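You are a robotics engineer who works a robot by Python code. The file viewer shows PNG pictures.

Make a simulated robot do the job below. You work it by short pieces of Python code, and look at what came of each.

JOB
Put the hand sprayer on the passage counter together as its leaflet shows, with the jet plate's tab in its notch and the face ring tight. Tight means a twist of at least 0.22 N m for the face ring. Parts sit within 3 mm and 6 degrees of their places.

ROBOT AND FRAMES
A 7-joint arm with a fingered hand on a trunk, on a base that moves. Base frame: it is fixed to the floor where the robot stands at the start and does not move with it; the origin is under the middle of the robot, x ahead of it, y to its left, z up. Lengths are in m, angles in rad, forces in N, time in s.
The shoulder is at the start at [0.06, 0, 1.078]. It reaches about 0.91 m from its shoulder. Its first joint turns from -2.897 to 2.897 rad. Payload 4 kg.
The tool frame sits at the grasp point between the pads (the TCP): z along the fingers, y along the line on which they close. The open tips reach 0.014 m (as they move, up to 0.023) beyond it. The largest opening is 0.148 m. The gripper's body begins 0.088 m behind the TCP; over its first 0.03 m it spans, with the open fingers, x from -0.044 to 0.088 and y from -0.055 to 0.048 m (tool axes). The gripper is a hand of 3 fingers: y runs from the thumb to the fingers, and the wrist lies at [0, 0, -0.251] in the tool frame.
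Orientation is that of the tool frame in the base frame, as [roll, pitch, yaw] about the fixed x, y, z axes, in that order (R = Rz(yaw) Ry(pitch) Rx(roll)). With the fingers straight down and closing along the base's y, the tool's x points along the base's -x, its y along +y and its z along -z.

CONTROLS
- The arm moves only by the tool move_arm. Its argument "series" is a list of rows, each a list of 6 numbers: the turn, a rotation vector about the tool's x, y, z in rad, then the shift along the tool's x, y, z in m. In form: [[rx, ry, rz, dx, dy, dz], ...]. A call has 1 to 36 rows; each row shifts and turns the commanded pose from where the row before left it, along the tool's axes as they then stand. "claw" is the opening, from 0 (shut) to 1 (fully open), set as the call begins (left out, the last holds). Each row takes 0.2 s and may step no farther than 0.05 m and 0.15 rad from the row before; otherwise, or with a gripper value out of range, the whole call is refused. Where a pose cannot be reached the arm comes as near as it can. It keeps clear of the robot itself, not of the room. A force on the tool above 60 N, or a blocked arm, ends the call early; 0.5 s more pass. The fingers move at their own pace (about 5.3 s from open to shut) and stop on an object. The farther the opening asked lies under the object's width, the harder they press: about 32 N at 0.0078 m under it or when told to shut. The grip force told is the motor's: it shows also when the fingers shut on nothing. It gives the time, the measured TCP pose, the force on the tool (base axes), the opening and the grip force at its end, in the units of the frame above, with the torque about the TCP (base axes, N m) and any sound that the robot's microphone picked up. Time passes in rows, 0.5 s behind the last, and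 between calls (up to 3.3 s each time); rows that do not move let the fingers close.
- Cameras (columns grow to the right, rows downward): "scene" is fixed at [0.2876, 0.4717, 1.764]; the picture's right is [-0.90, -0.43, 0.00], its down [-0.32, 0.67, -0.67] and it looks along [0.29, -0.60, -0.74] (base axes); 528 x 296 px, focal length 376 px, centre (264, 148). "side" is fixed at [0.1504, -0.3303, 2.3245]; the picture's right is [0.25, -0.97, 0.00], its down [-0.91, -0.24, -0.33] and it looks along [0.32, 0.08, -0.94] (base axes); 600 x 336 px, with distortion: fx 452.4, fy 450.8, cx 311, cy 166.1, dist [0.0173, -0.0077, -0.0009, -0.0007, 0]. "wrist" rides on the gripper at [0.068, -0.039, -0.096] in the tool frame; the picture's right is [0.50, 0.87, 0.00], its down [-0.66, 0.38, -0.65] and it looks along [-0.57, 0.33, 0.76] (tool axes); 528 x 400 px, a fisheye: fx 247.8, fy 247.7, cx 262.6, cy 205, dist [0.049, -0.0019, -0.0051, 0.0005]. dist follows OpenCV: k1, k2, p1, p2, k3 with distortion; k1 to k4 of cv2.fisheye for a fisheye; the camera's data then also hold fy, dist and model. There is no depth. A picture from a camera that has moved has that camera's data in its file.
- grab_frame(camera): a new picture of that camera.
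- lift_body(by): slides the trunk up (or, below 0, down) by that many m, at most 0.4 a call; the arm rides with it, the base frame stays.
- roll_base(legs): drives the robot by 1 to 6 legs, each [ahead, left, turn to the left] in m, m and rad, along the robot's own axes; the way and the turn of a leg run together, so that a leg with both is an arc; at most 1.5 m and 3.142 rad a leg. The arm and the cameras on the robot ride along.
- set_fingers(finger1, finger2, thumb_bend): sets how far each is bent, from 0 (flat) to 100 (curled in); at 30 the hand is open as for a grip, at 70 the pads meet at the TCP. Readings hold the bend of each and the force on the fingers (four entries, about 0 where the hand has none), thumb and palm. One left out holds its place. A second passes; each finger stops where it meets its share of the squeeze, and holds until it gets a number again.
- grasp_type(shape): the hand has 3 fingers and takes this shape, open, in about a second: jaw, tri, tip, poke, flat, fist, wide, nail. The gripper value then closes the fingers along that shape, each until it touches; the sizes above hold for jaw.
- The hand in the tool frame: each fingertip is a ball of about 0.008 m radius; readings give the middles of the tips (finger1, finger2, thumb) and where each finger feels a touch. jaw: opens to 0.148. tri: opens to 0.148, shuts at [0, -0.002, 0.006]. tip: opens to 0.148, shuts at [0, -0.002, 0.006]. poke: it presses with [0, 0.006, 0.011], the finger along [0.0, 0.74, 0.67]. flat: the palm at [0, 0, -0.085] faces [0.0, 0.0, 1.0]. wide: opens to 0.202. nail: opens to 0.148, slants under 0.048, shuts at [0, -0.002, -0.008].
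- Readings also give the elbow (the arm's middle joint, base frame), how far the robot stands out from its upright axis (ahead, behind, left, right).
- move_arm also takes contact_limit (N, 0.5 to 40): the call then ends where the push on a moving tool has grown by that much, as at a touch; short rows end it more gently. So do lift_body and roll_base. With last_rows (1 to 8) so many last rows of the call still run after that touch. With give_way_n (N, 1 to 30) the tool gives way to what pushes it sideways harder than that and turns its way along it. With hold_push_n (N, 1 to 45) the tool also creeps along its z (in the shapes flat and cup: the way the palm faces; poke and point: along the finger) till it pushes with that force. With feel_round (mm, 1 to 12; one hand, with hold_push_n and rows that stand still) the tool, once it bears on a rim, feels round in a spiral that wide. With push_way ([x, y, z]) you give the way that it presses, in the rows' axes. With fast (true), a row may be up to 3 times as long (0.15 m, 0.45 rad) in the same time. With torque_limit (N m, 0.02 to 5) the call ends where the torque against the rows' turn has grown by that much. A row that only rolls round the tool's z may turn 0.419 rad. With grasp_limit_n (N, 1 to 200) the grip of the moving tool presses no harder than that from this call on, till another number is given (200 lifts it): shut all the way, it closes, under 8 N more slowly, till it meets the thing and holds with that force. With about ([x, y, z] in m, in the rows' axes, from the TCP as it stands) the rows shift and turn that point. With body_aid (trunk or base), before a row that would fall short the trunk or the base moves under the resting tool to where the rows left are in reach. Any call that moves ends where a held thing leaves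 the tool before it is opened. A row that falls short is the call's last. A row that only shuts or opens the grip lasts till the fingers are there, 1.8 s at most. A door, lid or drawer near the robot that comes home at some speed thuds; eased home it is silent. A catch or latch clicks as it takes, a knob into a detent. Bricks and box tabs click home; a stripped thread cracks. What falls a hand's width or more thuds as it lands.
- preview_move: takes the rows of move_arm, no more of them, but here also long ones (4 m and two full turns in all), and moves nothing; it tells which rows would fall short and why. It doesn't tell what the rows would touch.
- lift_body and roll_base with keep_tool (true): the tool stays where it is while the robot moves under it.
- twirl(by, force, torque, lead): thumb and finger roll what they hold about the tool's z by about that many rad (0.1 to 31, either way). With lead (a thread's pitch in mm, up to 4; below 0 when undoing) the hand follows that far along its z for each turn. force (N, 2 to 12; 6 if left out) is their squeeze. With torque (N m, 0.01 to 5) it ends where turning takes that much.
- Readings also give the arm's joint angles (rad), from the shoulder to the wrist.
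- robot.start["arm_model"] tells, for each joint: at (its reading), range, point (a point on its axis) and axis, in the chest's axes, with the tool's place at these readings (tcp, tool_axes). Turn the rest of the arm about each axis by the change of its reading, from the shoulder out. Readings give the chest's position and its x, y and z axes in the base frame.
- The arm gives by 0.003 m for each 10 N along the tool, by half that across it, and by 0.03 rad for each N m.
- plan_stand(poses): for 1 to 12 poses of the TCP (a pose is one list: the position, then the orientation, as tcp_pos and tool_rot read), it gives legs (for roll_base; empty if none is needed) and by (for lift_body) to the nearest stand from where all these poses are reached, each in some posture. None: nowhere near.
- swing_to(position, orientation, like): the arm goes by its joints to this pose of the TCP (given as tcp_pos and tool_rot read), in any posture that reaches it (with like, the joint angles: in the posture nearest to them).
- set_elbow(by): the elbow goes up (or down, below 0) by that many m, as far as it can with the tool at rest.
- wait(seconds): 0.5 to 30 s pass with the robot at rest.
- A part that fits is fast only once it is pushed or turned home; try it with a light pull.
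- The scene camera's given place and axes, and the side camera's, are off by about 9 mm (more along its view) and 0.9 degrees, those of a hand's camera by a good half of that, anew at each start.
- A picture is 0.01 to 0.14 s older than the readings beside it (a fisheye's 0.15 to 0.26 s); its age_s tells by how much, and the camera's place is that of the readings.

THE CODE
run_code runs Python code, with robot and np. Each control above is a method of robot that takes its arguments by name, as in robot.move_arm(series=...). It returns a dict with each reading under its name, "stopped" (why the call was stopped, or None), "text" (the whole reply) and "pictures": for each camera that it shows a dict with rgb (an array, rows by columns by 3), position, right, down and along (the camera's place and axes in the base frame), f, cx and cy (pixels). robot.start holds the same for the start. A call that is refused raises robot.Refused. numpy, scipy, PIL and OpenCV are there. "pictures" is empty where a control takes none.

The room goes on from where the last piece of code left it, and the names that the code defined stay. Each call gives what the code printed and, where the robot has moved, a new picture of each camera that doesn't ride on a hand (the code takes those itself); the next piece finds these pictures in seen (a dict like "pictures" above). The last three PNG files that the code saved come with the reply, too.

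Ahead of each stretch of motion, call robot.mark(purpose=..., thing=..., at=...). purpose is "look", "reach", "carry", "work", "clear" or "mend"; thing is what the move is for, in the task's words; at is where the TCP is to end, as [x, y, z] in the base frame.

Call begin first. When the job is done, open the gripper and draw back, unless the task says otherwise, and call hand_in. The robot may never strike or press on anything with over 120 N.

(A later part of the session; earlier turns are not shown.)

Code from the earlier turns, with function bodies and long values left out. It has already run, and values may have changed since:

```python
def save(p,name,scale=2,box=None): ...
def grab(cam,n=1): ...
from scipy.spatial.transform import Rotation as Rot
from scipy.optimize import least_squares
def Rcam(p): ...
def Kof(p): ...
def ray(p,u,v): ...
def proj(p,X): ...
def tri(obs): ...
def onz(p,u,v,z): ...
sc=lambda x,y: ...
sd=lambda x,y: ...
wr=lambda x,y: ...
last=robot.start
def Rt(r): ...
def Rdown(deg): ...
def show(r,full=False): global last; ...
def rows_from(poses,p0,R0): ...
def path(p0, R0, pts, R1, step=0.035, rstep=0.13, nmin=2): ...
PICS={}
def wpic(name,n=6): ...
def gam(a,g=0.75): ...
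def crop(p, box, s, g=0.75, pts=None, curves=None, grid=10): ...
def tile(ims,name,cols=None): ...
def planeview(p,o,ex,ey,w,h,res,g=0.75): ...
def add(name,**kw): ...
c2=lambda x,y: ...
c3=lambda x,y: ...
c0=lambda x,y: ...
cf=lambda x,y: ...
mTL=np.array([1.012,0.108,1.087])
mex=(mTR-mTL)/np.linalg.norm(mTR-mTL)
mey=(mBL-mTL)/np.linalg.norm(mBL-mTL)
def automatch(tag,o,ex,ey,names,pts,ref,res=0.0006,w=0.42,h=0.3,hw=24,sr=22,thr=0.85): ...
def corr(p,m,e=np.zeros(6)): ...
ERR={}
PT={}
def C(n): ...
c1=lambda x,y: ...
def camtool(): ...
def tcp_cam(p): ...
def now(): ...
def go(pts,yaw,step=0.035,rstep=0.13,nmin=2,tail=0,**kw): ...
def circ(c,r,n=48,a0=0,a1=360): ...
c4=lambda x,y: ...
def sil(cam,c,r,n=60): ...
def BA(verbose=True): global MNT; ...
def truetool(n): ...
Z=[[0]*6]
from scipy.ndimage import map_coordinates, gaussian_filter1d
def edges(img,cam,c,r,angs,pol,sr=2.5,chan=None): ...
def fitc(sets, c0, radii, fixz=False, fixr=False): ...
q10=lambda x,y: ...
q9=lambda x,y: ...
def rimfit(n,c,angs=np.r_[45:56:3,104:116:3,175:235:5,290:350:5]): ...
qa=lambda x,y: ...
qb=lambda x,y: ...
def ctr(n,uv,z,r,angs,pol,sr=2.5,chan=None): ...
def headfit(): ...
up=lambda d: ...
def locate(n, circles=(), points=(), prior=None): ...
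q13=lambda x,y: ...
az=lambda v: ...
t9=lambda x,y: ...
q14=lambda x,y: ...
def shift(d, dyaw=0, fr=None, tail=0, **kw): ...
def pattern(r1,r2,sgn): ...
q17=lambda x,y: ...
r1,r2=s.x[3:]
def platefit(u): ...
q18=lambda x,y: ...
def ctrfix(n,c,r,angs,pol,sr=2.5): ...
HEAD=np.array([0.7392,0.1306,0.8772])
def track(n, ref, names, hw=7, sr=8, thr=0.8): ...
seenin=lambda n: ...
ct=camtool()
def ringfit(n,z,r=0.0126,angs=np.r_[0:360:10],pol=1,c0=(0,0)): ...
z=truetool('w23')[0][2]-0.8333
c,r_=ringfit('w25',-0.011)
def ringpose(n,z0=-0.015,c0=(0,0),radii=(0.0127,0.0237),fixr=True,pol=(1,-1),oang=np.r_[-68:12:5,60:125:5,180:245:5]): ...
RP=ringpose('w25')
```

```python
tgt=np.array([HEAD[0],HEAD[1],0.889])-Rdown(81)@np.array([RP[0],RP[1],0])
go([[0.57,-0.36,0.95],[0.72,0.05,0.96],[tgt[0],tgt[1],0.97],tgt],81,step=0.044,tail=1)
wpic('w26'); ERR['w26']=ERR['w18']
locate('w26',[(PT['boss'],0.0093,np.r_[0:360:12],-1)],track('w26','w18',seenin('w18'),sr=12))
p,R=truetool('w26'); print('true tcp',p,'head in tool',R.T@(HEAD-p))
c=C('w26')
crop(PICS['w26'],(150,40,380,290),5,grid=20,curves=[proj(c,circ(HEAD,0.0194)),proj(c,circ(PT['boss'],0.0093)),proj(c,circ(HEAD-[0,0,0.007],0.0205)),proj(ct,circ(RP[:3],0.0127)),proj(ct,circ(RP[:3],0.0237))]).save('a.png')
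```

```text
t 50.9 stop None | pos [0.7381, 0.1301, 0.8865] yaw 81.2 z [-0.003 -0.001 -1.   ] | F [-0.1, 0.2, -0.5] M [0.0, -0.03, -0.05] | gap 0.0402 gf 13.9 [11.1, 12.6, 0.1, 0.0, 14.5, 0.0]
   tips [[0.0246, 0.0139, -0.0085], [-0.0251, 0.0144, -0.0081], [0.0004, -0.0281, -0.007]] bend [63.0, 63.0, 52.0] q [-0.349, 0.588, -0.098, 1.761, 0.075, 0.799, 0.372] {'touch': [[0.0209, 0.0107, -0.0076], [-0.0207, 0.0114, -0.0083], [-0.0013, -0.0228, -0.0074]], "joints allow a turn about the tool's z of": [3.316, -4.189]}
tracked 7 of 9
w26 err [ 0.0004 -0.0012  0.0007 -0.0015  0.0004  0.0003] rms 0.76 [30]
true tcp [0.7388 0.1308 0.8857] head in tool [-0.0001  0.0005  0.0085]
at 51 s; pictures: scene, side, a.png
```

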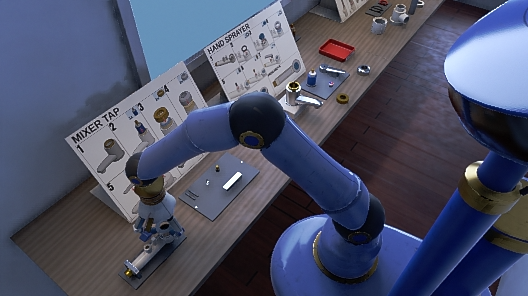

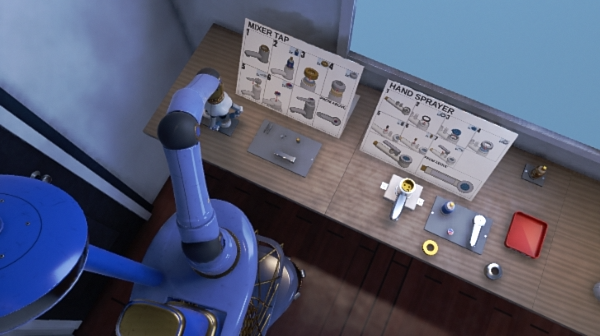

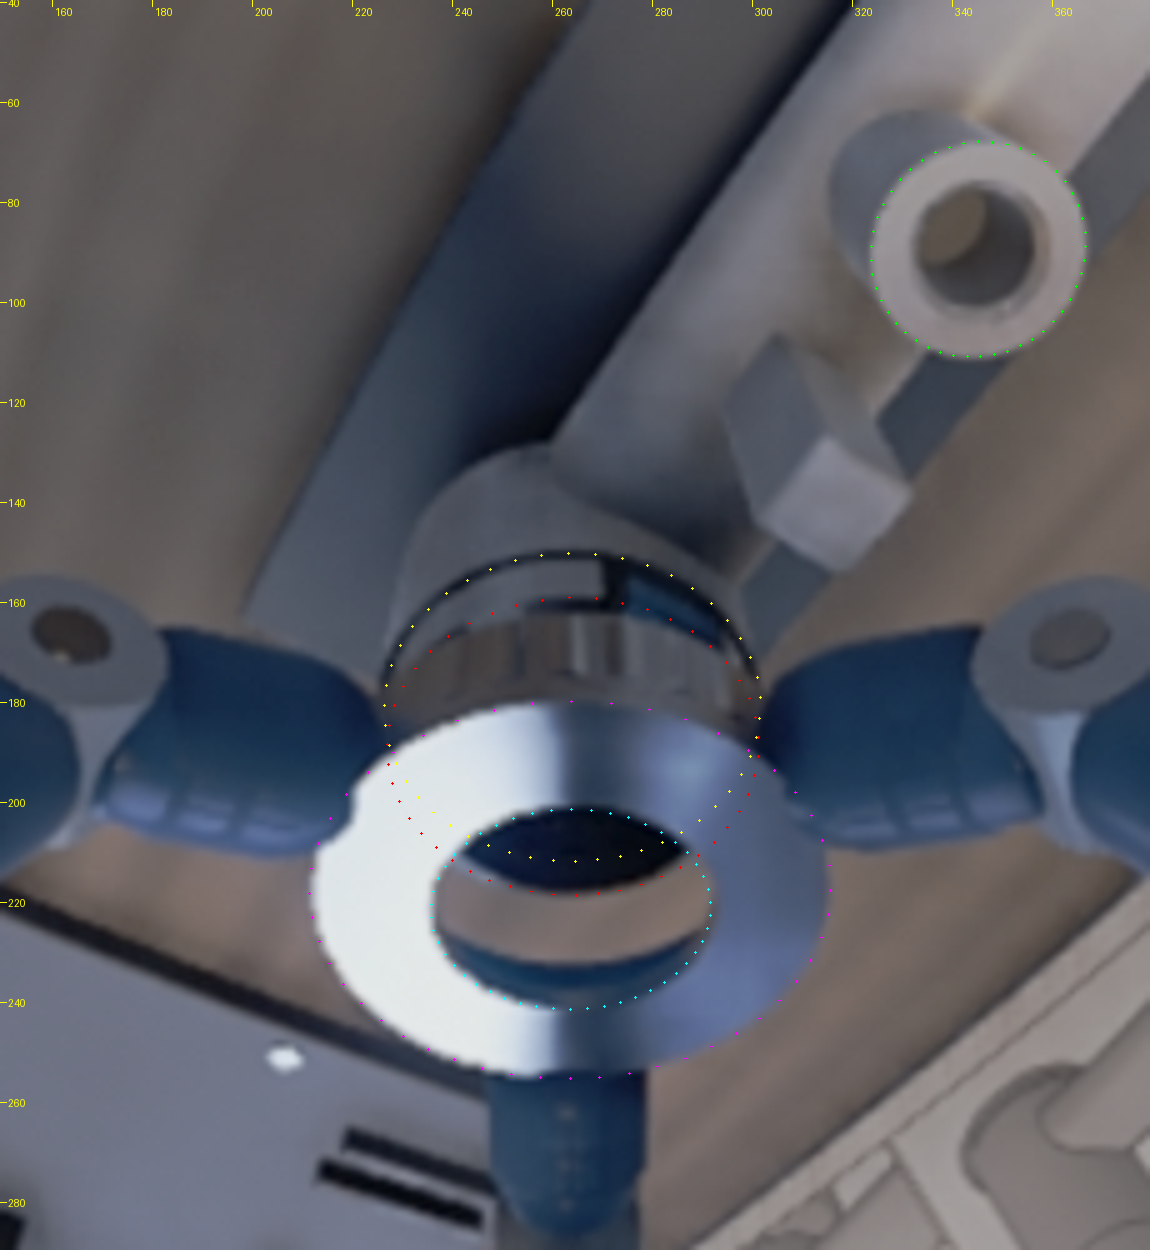

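```python
def where(n,ref,prev=None,sr=8):
    wpic(n); ERR[n]=ERR[prev or ref].copy()
    locate(n,[(PT['boss'],0.0093,np.r_[0:360:12],-1)],track(n,ref,seenin(ref),sr=sr))
    p,R=truetool(n); print('true tcp',p,'head in tool',R.T@(HEAD-p))
def headview(n,name='a.png'):
    c=C(n); crop(PICS[n],(150,40,380,290),4,grid=20,curves=[proj(c,circ(PT['boss'],0.0093)),proj(c,circ(HEAD-[0,0,0.007],0.0205)),proj(ct,circ(RP[:3],0.0127)),proj(ct,circ(RP[:3],0.0237))]).save(name)
show(robot.move_arm(series=[[0,0,0,0.0006,0,0.002],[0,0,0,0.0003,0,0.003],[0,0,0,0,0,0.002]]+Z*6,hold_push_n=3))
where('w27','w18','w26'); headview('w27')
```

```text
t 53.0 stop None | pos [0.7393, 0.1321, 0.8772] yaw 81.2 z [-0.002  0.001 -1.   ] | F [-0.5, 0.5, 3.3] M [0.06, -0.01, -0.02] | gap 0.0407 gf 13.8 [11.8, 13.0, 0.0, 0.1, 15.0, 0.1]
   tips [[0.0246, 0.0139, -0.0085], [-0.0251, 0.0144, -0.0081], [0.0001, -0.029, -0.0079]] bend [64.0, 63.0, 52.0] q [-0.347, 0.606, -0.094, 1.763, 0.079, 0.777, 0.372] {'mean force': [-0.22, 0.25, 3.22], 'touch': [[0.0205, 0.0107, -0.0084], [-0.022, 0.011, -0.0085], [-0.0008, -0.0215, -0.0063]], "joints allow a turn about the tool's z of": [3.316, -4.189]}
tracked 5 of 9
w27 err [-0.0004 -0.0005  0.0001  0.0001  0.0008 -0.0007] rms 0.51 [30]
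true tcp [0.7387 0.1316 0.8767] head in tool [-0.0009  0.0006 -0.0006]
at 53 s; pictures: scene, side, a.png
```

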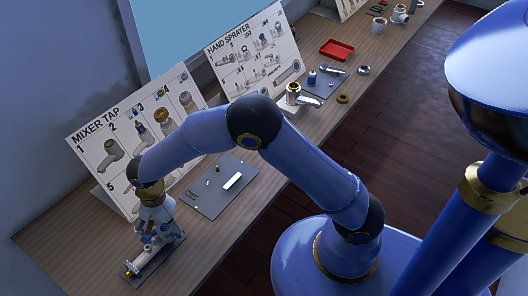

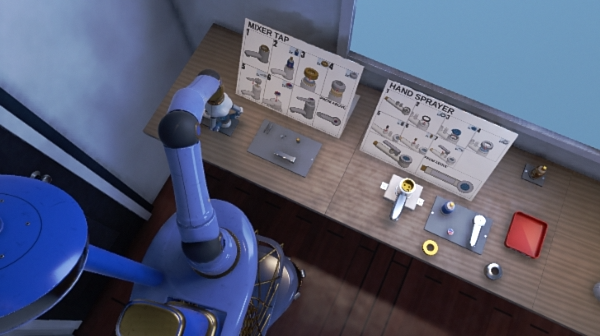

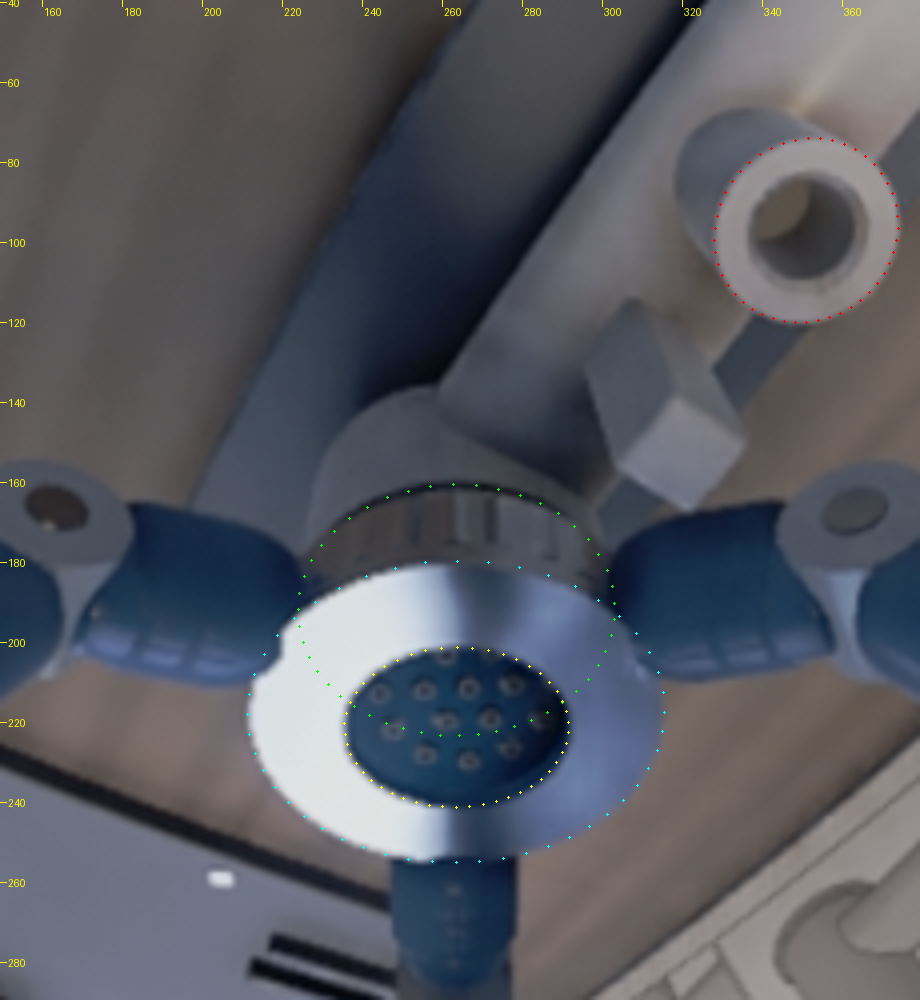

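```python
robot.mark(purpose='work',thing='face ring: screw it on tight',at=[0.7392,0.1306,0.872])
rz=lambda a:[0,0,float(a),0,0,0]
r=robot.move_arm(series=[rz(0.15),rz(0.2),rz(0.2),rz(0.2),rz(0.2),rz(0.15)]+Z*2,hold_push_n=4,torque_limit=0.25,about=[-0.0009,0.0005,0]); show(r)
wpic('w28'); ringpose('w28',pol=(0,0)); crop(PICS['w28'],(0,0,528,400),3,grid=50).save('a.png')
```

```text
t 54.9 stop None | pos [0.7396, 0.1311, 0.8762] yaw 18.0 z [-0.005 -0.001 -1.   ] | F [-2.7, 1.4, 3.6] M [0.03, -0.03, 0.01] | gap 0.0397 gf 14.4 [11.3, 14.2, 0.1, 0.0, 16.0, 0.0]
   tips [[0.0245, 0.014, -0.008], [-0.0247, 0.0141, -0.008], [0.0001, -0.029, -0.0079]] bend [64.0, 63.0, 52.0] q [-0.543, 0.639, -0.356, 1.759, 0.297, 0.801, 1.304] {'mean force': [-2.02, 0.47, 3.4], 'touch': [[0.02, 0.0104, -0.0081], [-0.0211, 0.0105, -0.0077], [-0.0008, -0.0238, -0.0056]], "joints allow a turn about the tool's z of": [2.269, -5.411]}
w28 ring [-0.0015  0.0002 -0.0138] tilt deg [-0.   0.1] bloom -0.00026 rms 0.32 53 40
at 55 s; pictures: scene, side, a.png
```

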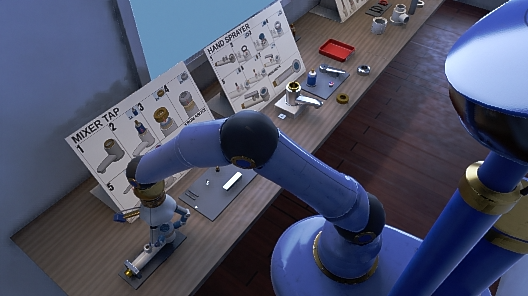

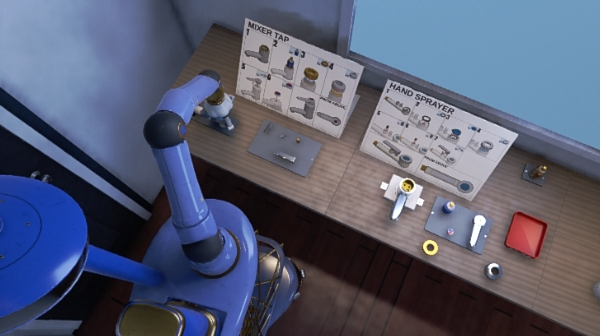

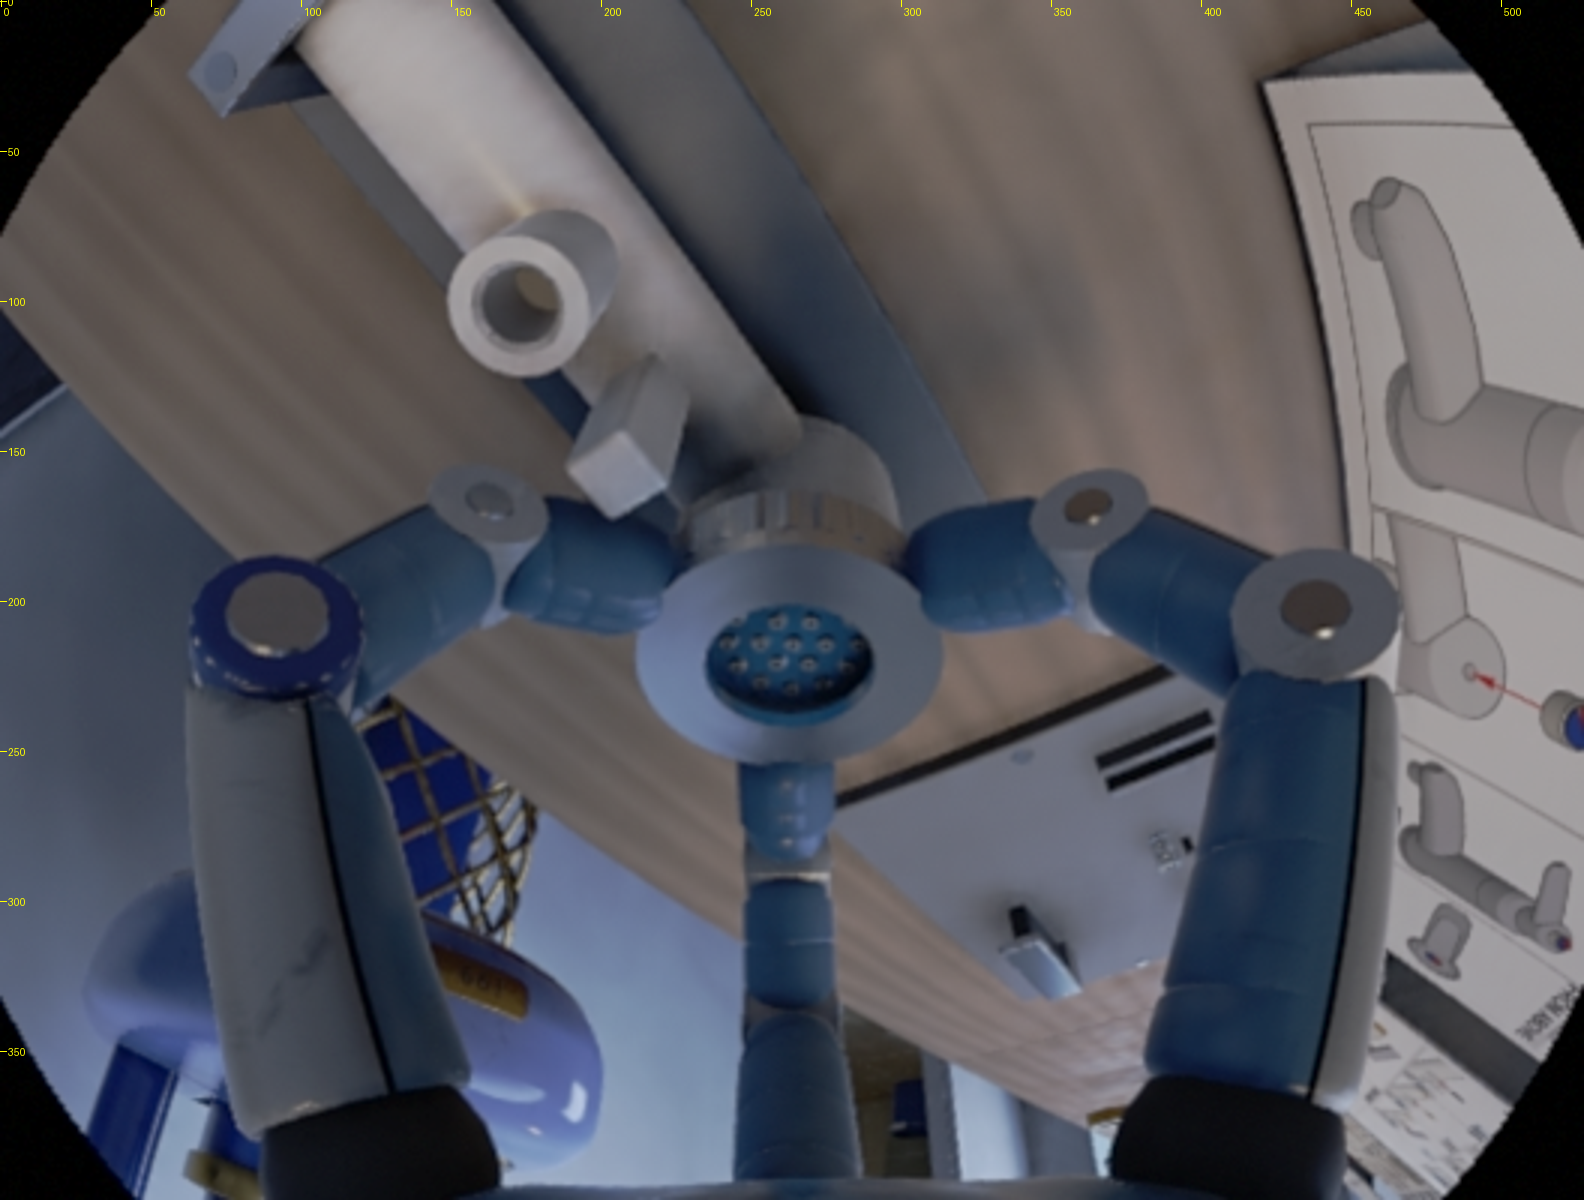

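```python
q27=lambda x,y:(150+x/4-.5,40+y/4-.5)
ERR['w28']=np.zeros(6)
add('boss',w27=ctr('w27',q27(806,230),0.8794,0.0093,np.r_[0:360:10],-1),w28=ctr('w28',c4(519,306),0.8794,0.0093,np.r_[0:360:10],-1))
add('postA',w27=q27(617,459),w28=c4(612,520)); add('postB',w27=q27(689,513),w28=c4(667,484)); add('postC',w27=q27(676,394),w28=c4(565,464)); add('postD',w27=q27(749,443),w28=c4(622,427)); add('screwL',w27=q27(221,879),w28=c4(1022,757))
automatch('m1',mTL,mex,mey,['w1','w27','w28'],[(472,310),(645,380),(322,282)],'w1')
automatch('m2',mTL,mex,mey,['w2','w27','w28'],[(60,455)],'w2')
automatch('m9',mTL,mex,mey,['w9','w27','w28'],[(140,460),(60,455)],'w9')
automatch('m18',mTL,mex,mey,['w2','w4','w14','w18','w27','w28'],[(268,425),(268,365)],'w18',hw=18)
BA()
for n in ('w27','w28'):
    x=ringpose(n,pol=(0,0)); p,R=truetool(n); print(n,'tcp',p,'ring top',p+R@x[:3])
```

```text
ctr w27 [0.7505 0.1935 0.8794] [0.0093] 0.00005 36
ctr w28 [0.7488 0.1941 0.8794] [0.0094] 0.00009 36
m1 645 380 ['w1', 'w27', 'w28']; m2 60 455 ['w2', 'w28']; m9 140 460 ['w9', 'w27', 'w28']; m9 60 455 ['w9', 'w28']; m18 268 425 ['w2', 'w4', 'w14', 'w18', 'w27', 'w28']; m18 268 365 ['w4', 'w18', 'w27']; 
mount [-0.0005 -0.0013  0.0017  0.0061  0.0079  0.0045] sd [0.0003 0.0003 0.0004 0.001  0.0013 0.0014]
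w0 [-0.0001 -0.0006  0.0001 -0.0006 -0.0007  0.0004] 30 rms 0.11 worst trayB 0.58
w1 [ 0.0003 -0.0004  0.0002 -0.0008  0.0005 -0.0007] 33 rms 0.18 worst trayB 0.54
w10 [ 0.0002 -0.0003 -0.0005 -0.0003  0.0043  0.0051] 21 rms 0.21 worst plate 0.94
w11 [ 0.0006  0.0013 -0.0001  0.      0.0017 -0.0012] 18 rms 0.19 worst plate 0.55
w13 [-0.0004 -0.0005  0.0003  0.0036 -0.0032 -0.0016] 12 rms 0.29 worst m2_35_295 0.63
w14 [-0.0004  0.     -0.0005  0.0002 -0.0016  0.0015] 16 rms 0.23 worst plate 0.58
w18 [-0.0002  0.0001 -0.0002  0.0009 -0.0002 -0.001 ] 13 rms 0.22 worst postB 0.62
w2 [-0.0001 -0.0006  0.0002  0.0006  0.0017 -0.0012] 45 rms 0.20 worst levD 1.26
w22 [-0.0004  0.0014  0.0002  0.0018 -0.0021 -0.0003] 5 rms 0.12 worst s2_101_280 0.23
w27 [-0.0004 -0.0005  0.0003  0.0011 -0.     -0.0007] 10 rms 0.56 worst postA 2.35
w28 [ 0.0009 -0.0005 -0.0001  0.0005  0.0011  0.0001] 11 rms 0.27 worst postC 0.80
w3 [-0.0011  0.0006  0.0003 -0.0025  0.0023  0.0053] 26 rms 0.27 worst levA 1.57
w4 [ 0.0011  0.0001  0.0004 -0.001  -0.0036 -0.0121] 18 rms 0.17 worst trayB 0.44
w9 [ 0.     -0.0003 -0.0006 -0.001  -0.0021  0.0045] 24 rms 0.17 worst trayD 0.67
oring [ 0.7127 -0.1745  0.829 ]; screwR [ 0.6895 -0.2035  0.8288]; plate [ 0.6919 -0.0342  0.8362]; plunger [ 0.7411 -0.1385  0.8502]; trayB [ 0.6205 -0.1977  0.8266]; trayC [0.6604 0.0272 0.8264]; ring [ 0.5519 -0.42    0.8334]; levA [ 0.6566 -0.1453  0.8502]; levB [ 0.6723 -0.1481  0.8497]; levC [ 0.6691 -0.0724  0.8498]; levD [ 0.685  -0.0753  0.8499]; spring [ 0.7425 -0.0787  0.8403]; trayA [ 0.7567 -0.2215  0.8279]; trayD [0.7966 0.0038 0.8276]; postA [0.7409 0.1673 0.8895]; postB [0.75   0.1657 0.8894]; postC [0.7425 0.1763 0.8895]; postD [0.7515 0.1747 0.8892]; boss [0.7502 0.1938 0.8804]; screwL [0.7271 0.0092 0.8292]; notchL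 [0.7349 0.1504 0.8778]; head [0.739  0.1314 0.8775]; w27 ring [-0.001   0.0005 -0.0141] tilt deg [0.5 0.2] bloom -0.00017 rms 0.36 60 42
w27 tcp [0.7388 0.1317 0.8768] ring top [0.7392 0.1306 0.8909]
w28 ring [-0.0015  0.0002 -0.0138] tilt deg [-0.   0.1] bloom -0.00026 rms 0.32 53 40
w28 tcp [0.7404 0.1316 0.8752] ring top [0.7391 0.1308 0.8889]
at 55 s; pictures: none, as the robot has not moved
```

```python
AX=np.array([0.7391,0.1307])
def yawof(R): return np.degrees(np.arctan2(R[1,0],R[0,0]))
def windback(yaw=82,gap=0.049,dz=0.0005,fix=(0,0)):
    p0,R0=now(); a=np.radians(yaw-yawof(R0)); d=np.array([fix[0],fix[1],dz]); off=np.array([-0.0009,0.0004,0])
    ps=[]
    for u in (0.2,0.5,0.8,1.0):
        Q=Rot.from_euler('z',a*u).as_matrix()@R0; ps.append((p0+R0@off-Q@off+d*u,Q))
    rows=rows_from(ps,p0,R0)
    rows=[[0,0,r[2],0,0,0] for r in rows]
    tot=ps[-1][1].T@(ps[-1][0]-p0)
    r=robot.move_arm(series=Z+rows+[[0,0,0]+[float(x) for x in tot]],claw=gap/0.148); show(r)
def stroke(lim=0.25,a=1.12,push=4):
    w=np.array([0.6,1,1,1,0.6]); w=w/w.sum()*a
    r=robot.move_arm(series=Z+[rz(x) for x in w]+Z*2,claw=0,hold_push_n=push,torque_limit=lim,about=[-0.0009,0.0004,0]); show(r); return r
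windback(fix=(-0.0008,0)); wpic('w29'); ringpose('w29',pol=(0,0))
crop(PICS['w29'],(150,100,380,290),5,grid=20).save('a.png')
```

```text
t 57.4 stop None | pos [0.7384, 0.1305, 0.8743] yaw 82.1 z [-0.002 -0.004 -1.   ] | F [0.6, 0.2, -0.2] M [0.03, 0.0, -0.02] | gap 0.0492 gf 0.0 [0.1, 0.0, 0.0, 0.0, 0.0, 0.0]
   tips [[0.0283, 0.0169, -0.0069], [-0.0278, 0.0166, -0.0079], [-0.0006, -0.0327, -0.0078]] bend [60.0, 60.0, 48.0] q [-0.34, 0.609, -0.084, 1.766, 0.068, 0.771, 0.363] {"joints allow a turn about the tool's z of": [3.316, -4.189]}
w29 ring [-0.0011 -0.     -0.0144] tilt deg [-0.3 -0.1] bloom -0.00019 rms 0.40 60 39
at 57 s; pictures: scene, side, a.png
```

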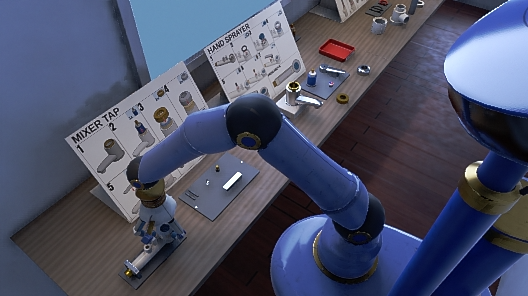

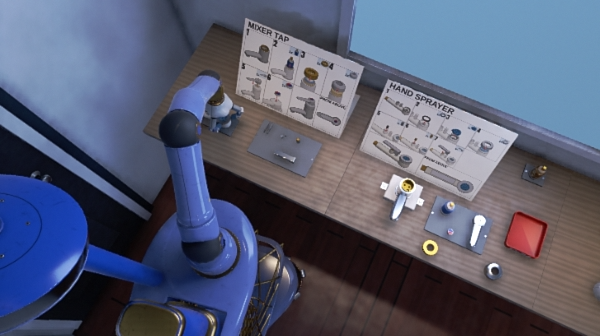

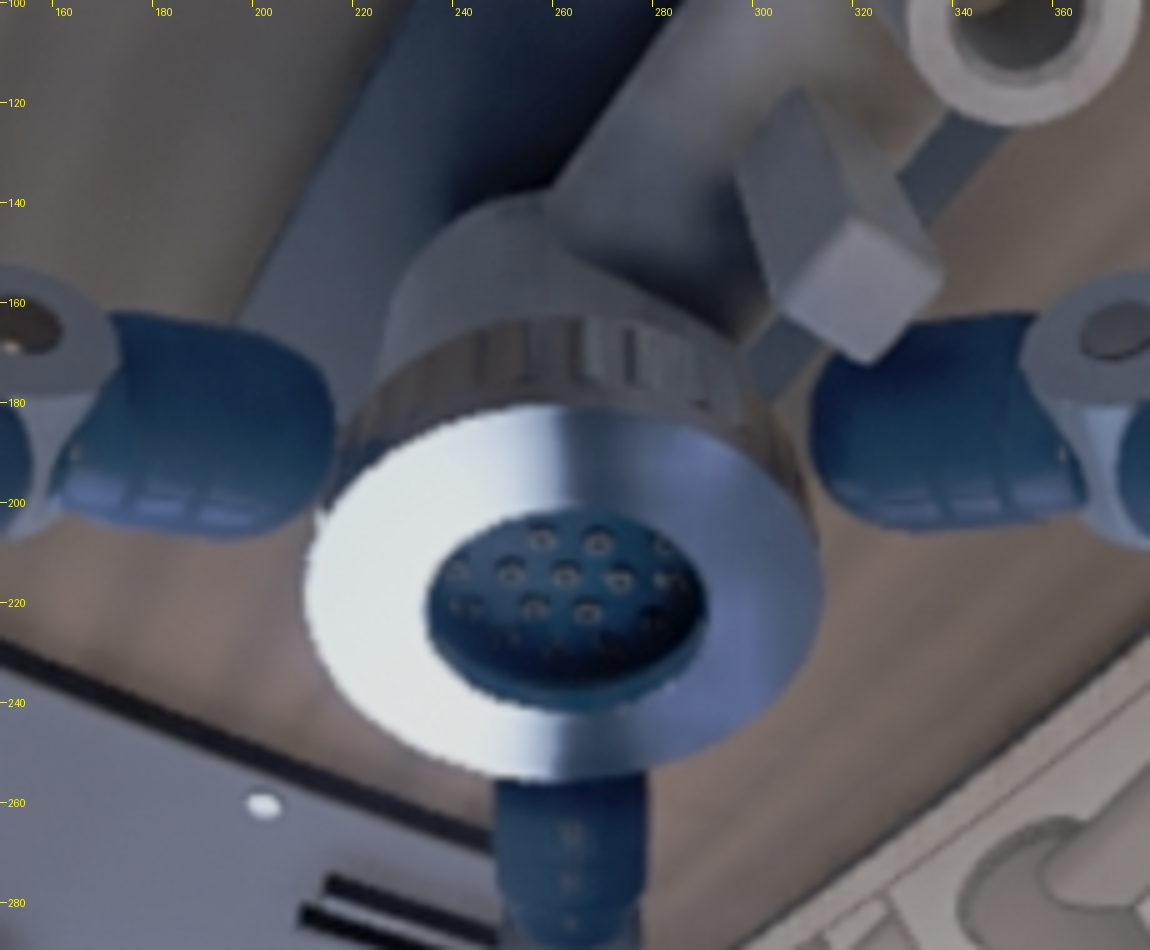

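```python
def plateaz(n,uvs,z=0.882):
    P=np.array([onz(C(n),*u,z)[:2] for u in uvs]); best=None
    for a0 in np.radians(np.arange(50,110,10)):
        def f(x):
            Q=Rot.from_euler('z',x[2]).apply(pattern(r1,r2,-1))[:,:2]*x[3]+x[:2]
            d=P[:,None]-Q[None]; i=np.linalg.norm(d,axis=2).argmin(1); return d[np.arange(len(P)),i].ravel()*1000
        s=least_squares(f,[AX[0],AX[1],a0,1],x_scale=[.001,.001,.1,.1])
        if best is None or s.cost<best.cost-1e-9: best=s
    print(n,'plate centre',best.x[:2],'az %.1f'%((np.degrees(best.x[2])-50)%60+50),'scale %.3f'%best.x[3],'rms %.2f'%np.sqrt((best.fun**2).mean()))
ERR['w29']=ERR['w27']; q29=lambda x,y:(150+x/5-.5,100+y/5-.5)
plateaz('w21',[q13(*a) for a in [(430,481),(458,435),(492,479),(465,525),(404,528),(369,485),(396,438),(487,386),(553,477),(308,490),(439,580)]])
plateaz('w27',[q27(*a) for a in [(380,693),(425,690),(469,688),(514,685),(446,721),(490,719),(393,729),(426,754),(470,761),(510,749)]])
plateaz('w28',[c4(*a) for a in [(728,642),(761,642),(793,645),(826,644),(778,664),(809,666),(778,622),(810,623)]])
plateaz('w29',[q29(*a) for a in [(511,573),(566,576),(620,580),(541,540),(598,543),(535,609),(588,612)]])
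stroke(); wpic('w30'); ERR['w30']=ERR['w28']; ringpose('w30',pol=(0,0))
tile([crop(PICS[k],(200,150,330,270),5,g=0.6) for k in ('w27','w28','w29','w30')],'a.png',2)
```

```text
w21 plate centre [0.7391 0.1324] az 80.5 scale 1.007 rms 0.07
w27 plate centre [0.7411 0.1299] az 83.0 scale 1.103 rms 0.43
w28 plate centre [0.739  0.1299] az 76.1 scale 1.010 rms 0.15
w29 plate centre [0.739  0.1284] az 77.2 scale 0.997 rms 0.04
t 60.2 stop None | pos [0.7382, 0.1314, 0.873] yaw 18.0 z [-0.006  0.001 -1.   ] | F [0.1, -0.9, 3.3] M [0.03, 0.02, 0.01] | gap 0.0421 gf 14.1 [11.3, 12.1, 0.0, 0.0, 10.4, 0.0]
   tips [[0.0249, 0.0137, -0.0084], [-0.0246, 0.0134, -0.0085], [0.0001, -0.0282, -0.0093]] bend [64.0, 64.0, 51.0] q [-0.538, 0.641, -0.349, 1.765, 0.295, 0.791, 1.302] {'mean force': [-0.06, -1.4, 3.52], 'touch': [[0.0204, 0.0107, -0.0098], [-0.02, 0.0111, -0.0093], [-0.0013, -0.0245, -0.0079]], "joints allow a turn about the tool's z of": [2.269, -5.411]}
w30 ring [-0.0009  0.0001 -0.0166] tilt deg [0.2 0.1] bloom -0.00025 rms 0.29 53 42
at 60 s; pictures: scene, side, a.png
```

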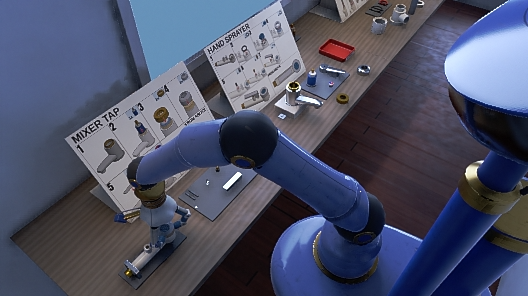

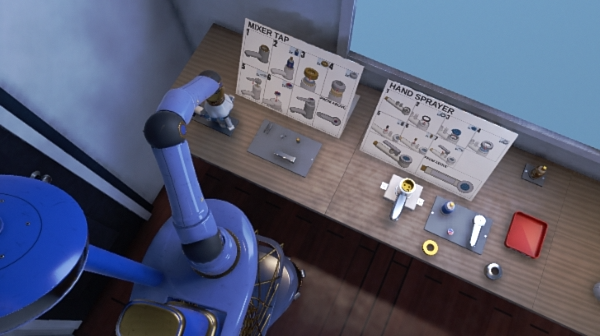

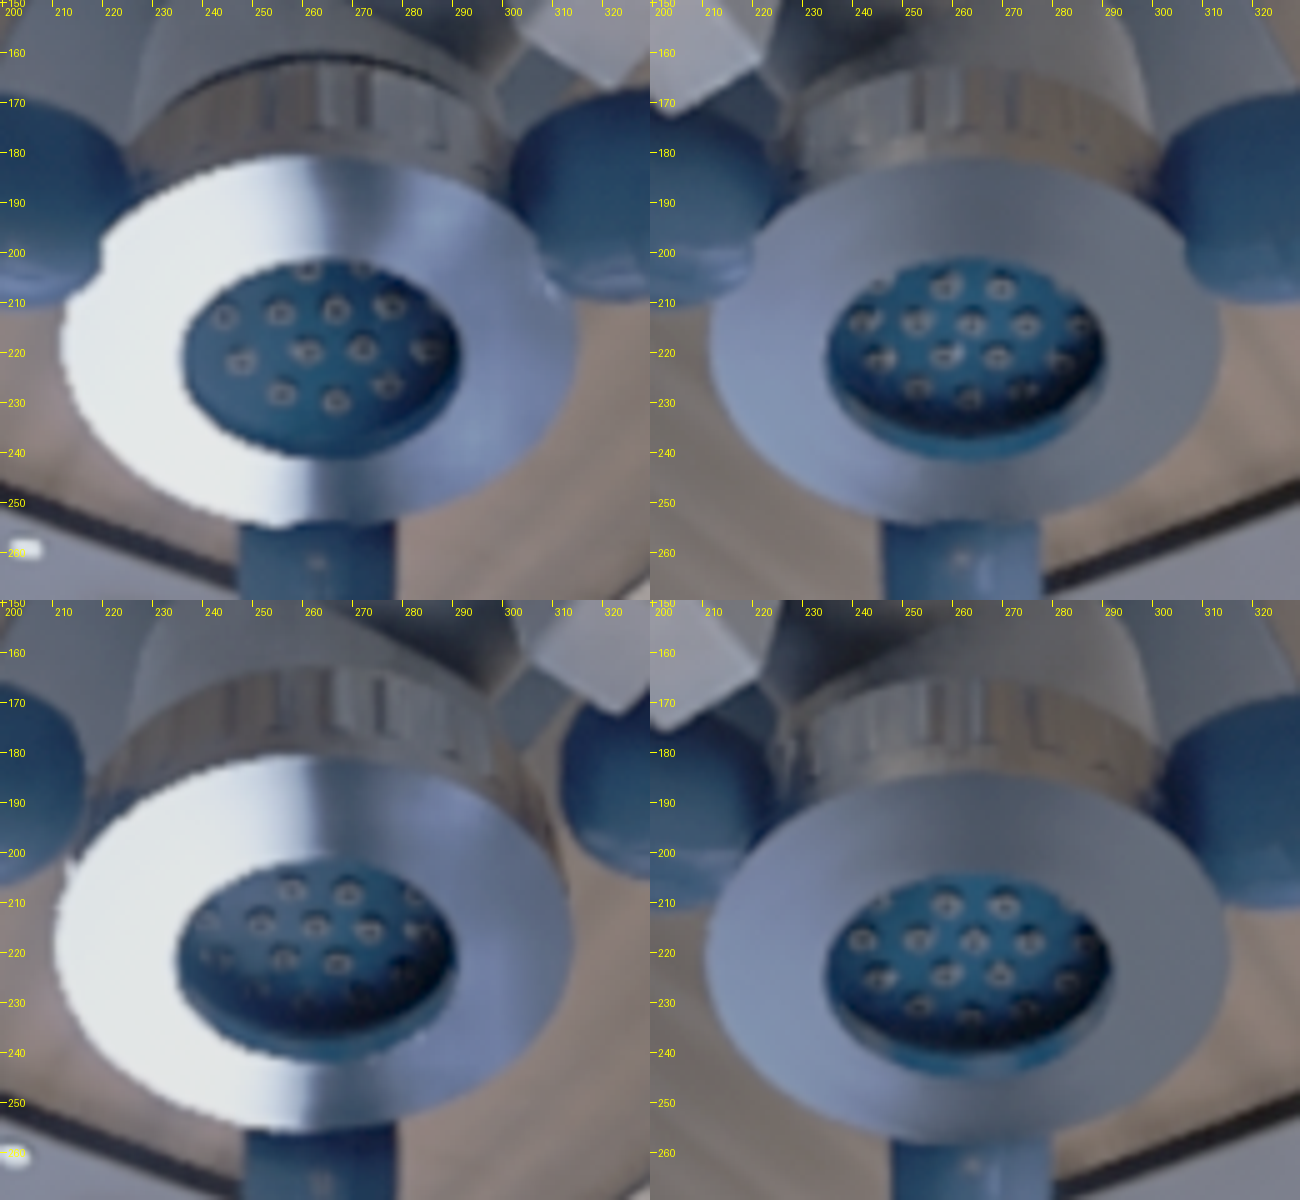

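```python
def nozzles(n,c,yaw_tool):
    # fit the inner seven nozzles (bright rings with dark centres) in the tool frame, on the ring's axis
    g=np.asarray(PICS[n]['rgb']).astype(float)[...,0]; t=np.linspace(0,2*np.pi,10,endpoint=False)
    def score(x):
        Q=Rot.from_euler('z',x[2]).apply(pattern(r1,r2,1)[:7])+[c[0]+0.5*x[0],c[1]+0.866*x[0],c[2]+x[1]]
        uc=proj(ct,Q); ur=proj(ct,(Q[:,None]+0.0011*np.stack([np.cos(t),np.sin(t),0*t],1)).reshape(-1,3))
        return -(map_coordinates(g,ur.T[::-1],order=1).mean()-0.5*map_coordinates(g,uc.T[::-1],order=1).mean())
    from scipy.optimize import minimize
    a0=np.radians(yaw_tool-78)
    b=min(([l,d,a0+a] for l in (-0.0005,0,0.0005) for d in np.arange(0,0.007,0.0005) for a in (-.06,0,.06)),key=score)
    s=minimize(lambda y:score(y*[.001,.001,.1]),np.array(b)/[.001,.001,.1],method='Nelder-Mead',options=dict(initial_simplex=np.array(b)/[.001,.001,.1]+np.vstack([np.zeros(3),0.3*np.eye(3)])))
    print(n,'nozzle tops under ring top %.2f mm, sideways %.2f mm, plate az %.1f'%(s.x[1],s.x[0],yaw_tool-np.degrees(s.x[2]*.1)))
    return s.x[1]
for n in ('w28','w29','w30'): nozzles(n,ringpose(n,pol=(0,0))[:3],yawof(Rt(PICS[n]['r'])))
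def windback(yaw=82,gap=0.049,dz=0.002,fix=(0,0)):
    p0,R0=now(); a=-np.radians(yaw-yawof(R0)); off=np.array([-0.0009,0.0004,0]); n=8
    w=np.full(n,1/n); ps=[]
    for u in np.cumsum(w):
        Q=R0@Rot.from_euler('z',a*u).as_matrix(); ps.append((p0+R0@off-Q@off+np.array([fix[0],fix[1],dz])*u,Q))
    show(robot.move_arm(series=Z+rows_from(ps,p0,R0),claw=gap/0.148))
NS=2; RP=ringpose('w30',pol=(0,0))
def cycle(lim=0.25):
    global NS,RP
    F=np.array(last.get('mean force',[0,0,0]))
    windback(dz=float(np.clip(-0.012-RP[2],0,0.004))+0.001,fix=np.clip(F[:2]*0.0003,-0.001,0.001))
    r=stroke(lim); NS+=1; n=f's{NS}'; wpic(n,4); ERR[n]=ERR['w28']
    RP=ringpose(n,z0=-0.014,c0=(-0.001,0),pol=(0,0)); nozzles(n,RP[:3],yawof(Rt(last))); return r
for i in range(2):
    r=cycle()
    if r['stopped'] or abs(r['moment'][2])>0.12: break
tile([crop(PICS[k],(200,150,330,270),5,g=0.6) for k in ('s3','s4') if k in PICS],'a.png',2)
```

```text
w28 ring [-0.0015  0.0002 -0.0138] tilt deg [-0.   0.1] bloom -0.00026 rms 0.32 53 40
w28 nozzle tops under ring top 5.68 mm, sideways 0.62 mm, plate az 76.0
w29 ring [-0.0011 -0.     -0.0144] tilt deg [-0.3 -0.1] bloom -0.00019 rms 0.40 60 39
w29 nozzle tops under ring top 5.27 mm, sideways -0.05 mm, plate az 76.2
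w30 ring [-0.0009  0.0001 -0.0166] tilt deg [0.2 0.1] bloom -0.00025 rms 0.29 53 42
w30 nozzle tops under ring top 5.40 mm, sideways 0.63 mm, plate az 77.0
w30 ring [-0.0009  0.0001 -0.0166] tilt deg [0.2 0.1] bloom -0.00025 rms 0.29 53 42
t 62.9 stop None | pos [0.7377, 0.1314, 0.8753] yaw 82.1 z [-0.001  0.003 -1.   ] | F [0.0, 0.1, 0.3] M [-0.02, 0.01, 0.01] | gap 0.0491 gf 0.2 [0.0, 0.1, 0.0, 0.0, 0.1, 0.0]
   tips [[0.0284, 0.0155, -0.0083], [-0.0277, 0.0155, -0.0085], [0.0001, -0.033, -0.0079]] bend [60.0, 60.0, 48.0] q [-0.333, 0.607, -0.077, 1.768, 0.066, 0.77, 0.365] {"joints allow a turn about the tool's z of": [3.316, -4.189]}
t 65.7 stop None | pos [0.7386, 0.1317, 0.8728] yaw 17.7 z [ 0.001  0.005 -1.   ] | F [-0.5, -0.2, 5.7] M [0.0, 0.02, 0.06] | gap 0.0419 gf 14.2 [12.7, 12.8, 0.0, 0.0, 9.4, 0.0]
   tips [[0.0258, 0.0135, -0.0087], [-0.0252, 0.0136, -0.0086], [0.0002, -0.029, -0.009]] bend [64.0, 64.0, 51.0] q [-0.532, 0.639, -0.344, 1.768, 0.295, 0.785, 1.307] {'mean force': [-0.88, -0.25, 3.36], 'touch': [[0.0207, 0.0113, -0.0087], [-0.02, 0.0125, -0.009], [0.0007, -0.0242, -0.0091]], "joints allow a turn about the tool's z of": [2.269, -5.411]}
s3 ring [-0.0008  0.0002 -0.0157] tilt deg [-0.1  0.3] bloom -0.00027 rms 0.31 54 41
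s3 nozzle tops under ring top 5.17 mm, sideways 0.62 mm, plate az 76.4
t 68.3 stop None | pos [0.7375, 0.1308, 0.8744] yaw 81.9 z [ 0.003 -0.003 -1.   ] | F [0.6, 0.5, 0.7] M [0.03, 0.02, -0.02] | gap 0.049 gf 0.1 [0.3, 0.0, 0.0, 0.1, 0.1, 0.0]
   tips [[0.028, 0.0157, -0.0086], [-0.0278, 0.0158, -0.0082], [0.0, -0.0317, -0.0066]] bend [60.0, 60.0, 49.0] q [-0.335, 0.604, -0.077, 1.773, 0.059, 0.766, 0.377] {"joints allow a turn about the tool's z of": [3.316, -4.189]}
t 71.0 stop None | pos [0.7378, 0.1302, 0.8736] yaw 17.9 z [ 0.     0.003 -1.   ] | F [-2.2, 1.2, 2.6] M [0.06, 0.0, 0.02] | gap 0.0422 gf 13.8 [11.7, 10.5, 0.0, 0.1, 11.3, 0.0]
   tips [[0.0254, 0.0143, -0.0089], [-0.024, 0.0131, -0.0104], [-0.0002, -0.0288, -0.0086]] bend [63.0, 64.0, 52.0] q [-0.531, 0.635, -0.34, 1.77, 0.29, 0.785, 1.309] {'mean force': [-1.4, 2.04, 3.53], 'touch': [[0.0207, 0.0099, -0.009], [-0.021, 0.0105, -0.0092], [0.001, -0.0237, -0.007]], "joints allow a turn about the tool's z of": [2.269, -5.411]}
s4 ring [-0.0004  0.0002 -0.0155] tilt deg [-0.2  0.1] bloom -0.00028 rms 0.30 52 42
s4 nozzle tops under ring top 4.93 mm, sideways 0.55 mm, plate az 76.8
at 71 s; pictures: scene, side, a.png
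```

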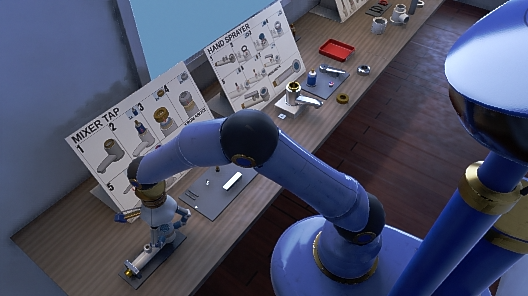

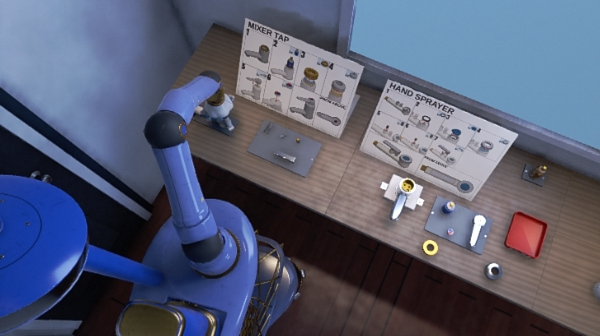

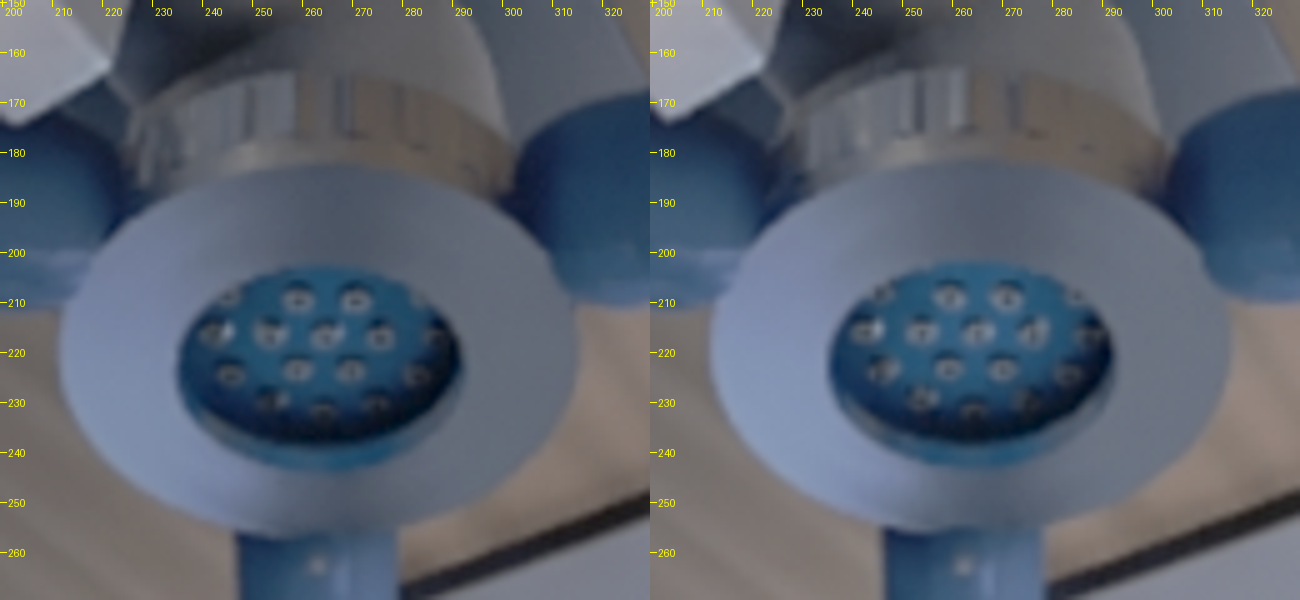

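```python
import io,contextlib
def windback(yaw=82.5,gap=0.049,dz=0.002,fix=(0,0)):
    p0,R0=now(); a=-np.radians(yaw-yawof(R0)); off=np.array([-0.0009,0.0004,0])
    Q=R0@Rot.from_euler('z',a).as_matrix(); d=R0.T@(R0@off-Q@off+np.array([fix[0],fix[1],dz]))
    rest=a+0.14
    show(robot.move_arm(series=Z+[[0,0,-0.14]+[float(x) for x in d],rz(rest*.36),rz(rest*.38),rz(rest*.26)],claw=gap/0.148))
def stroke(lim=0.25,a=1.13,push=4):
    w=np.array([0.7,1,1,0.7]); w=w/w.sum()*a
    r=robot.move_arm(series=Z+[rz(x) for x in w]+Z,claw=0,hold_push_n=push,torque_limit=lim,about=[-0.0009,0.0004,0]); show(r); return r
def cycles(n,lim=0.2,mindepth=2.6):
    global NS,RP,depth
    for i in range(n):
        with contextlib.redirect_stdout(io.StringIO()):
            F=np.array(last.get('mean force',last['contact_force']))
            windback(dz=float(np.clip(-0.012-RP[2],0,0.004))+0.001,fix=np.clip(F[:2]*0.00025,-0.001,0.001)); b=last
            bad=b['stopped'] or max(b['finger forces'])>2
            if not bad:
                r=stroke(lim); NS+=1; nm=f's{NS}'; wpic(nm,4); ERR[nm]=ERR['w28']
                RP=ringpose(nm,z0=-0.015,c0=(-0.001,0),pol=(0,0)); depth=nozzles(nm,RP[:3],yawof(Rt(last)))
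        if bad: show(b); break
        print(NS,r['clock'],r['stopped'],'yaw %.1f->%.1f'%(yawof(Rt(b)),yawof(Rt(r))),r['tcp_pos'],'F',r['contact_force'],'M',r['moment'],'ring',RP[:3],'tilt',np.degrees(RP[3:5]).round(1),'depth %.2f'%depth,r.get('sound',''))
        if r['stopped'] or abs(r['moment'][2])>0.13 or depth<mindepth: break
cycles(8)
crop(PICS[f's{NS}'],(170,120,360,280),5,g=0.6).save('a.png')
```

```text
5 75.5 None yaw 82.6->17.5 [0.738, 0.1315, 0.8727] F [-1.1, 0.7, 3.2] M [0.05, -0.05, 0.03] ring [-0.0003  0.0001 -0.015 ] tilt [-0. -0.] depth 4.59 
6 80.1 None yaw 82.9->17.6 [0.7389, 0.1315, 0.8735] F [-2.0, 0.3, 3.9] M [0.0, 0.01, 0.03] ring [-0.0008  0.     -0.0146] tilt [-0. -0.] depth 4.34 
7 84.5 None yaw 82.7->17.8 [0.7395, 0.1308, 0.8712] F [-1.4, -0.2, 3.3] M [0.02, 0.01, 0.01] ring [-0.0006  0.     -0.0151] tilt [-0.1 -0. ] depth 4.16 
8 88.9 None yaw 82.8->18.0 [0.7369, 0.1327, 0.8731] F [-3.8, 3.9, 3.1] M [0.03, 0.0, 0.04] ring [-0.0001  0.0018 -0.0141] tilt [0. 0.] depth 3.88 
9 93.6 None yaw 82.6->17.4 [0.7385, 0.1332, 0.873] F [-0.2, 4.9, 5.4] M [0.06, 0.02, 0.06] ring [-0.0012  0.0026 -0.0139] tilt [-0.1  0.1] depth 3.58 
10 98.2 None yaw 83.1->17.8 [0.7381, 0.1345, 0.8735] F [0.3, 2.8, 3.6] M [0.01, -0.03, 0.01] ring [-0.0011  0.0026 -0.0142] tilt [-0.1  0.2] depth 3.32 
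11 103.3 None yaw 82.9->17.8 [0.7388, 0.1333, 0.8735] F [3.2, 4.2, 3.6] M [0.03, -0.02, 0.06] ring [-0.0021  0.0035 -0.014 ] tilt [ 0.1 -0.2] depth 3.05 
12 108.2 None yaw 82.5->17.8 [0.7401, 0.1347, 0.8712] F [5.4, 1.9, 5.2] M [0.08, 0.04, 0.07] ring [-0.0016  0.0018 -0.0155] tilt [-1.3  2.8] depth 3.28
at 108 s; pictures: scene, side, a.png
```

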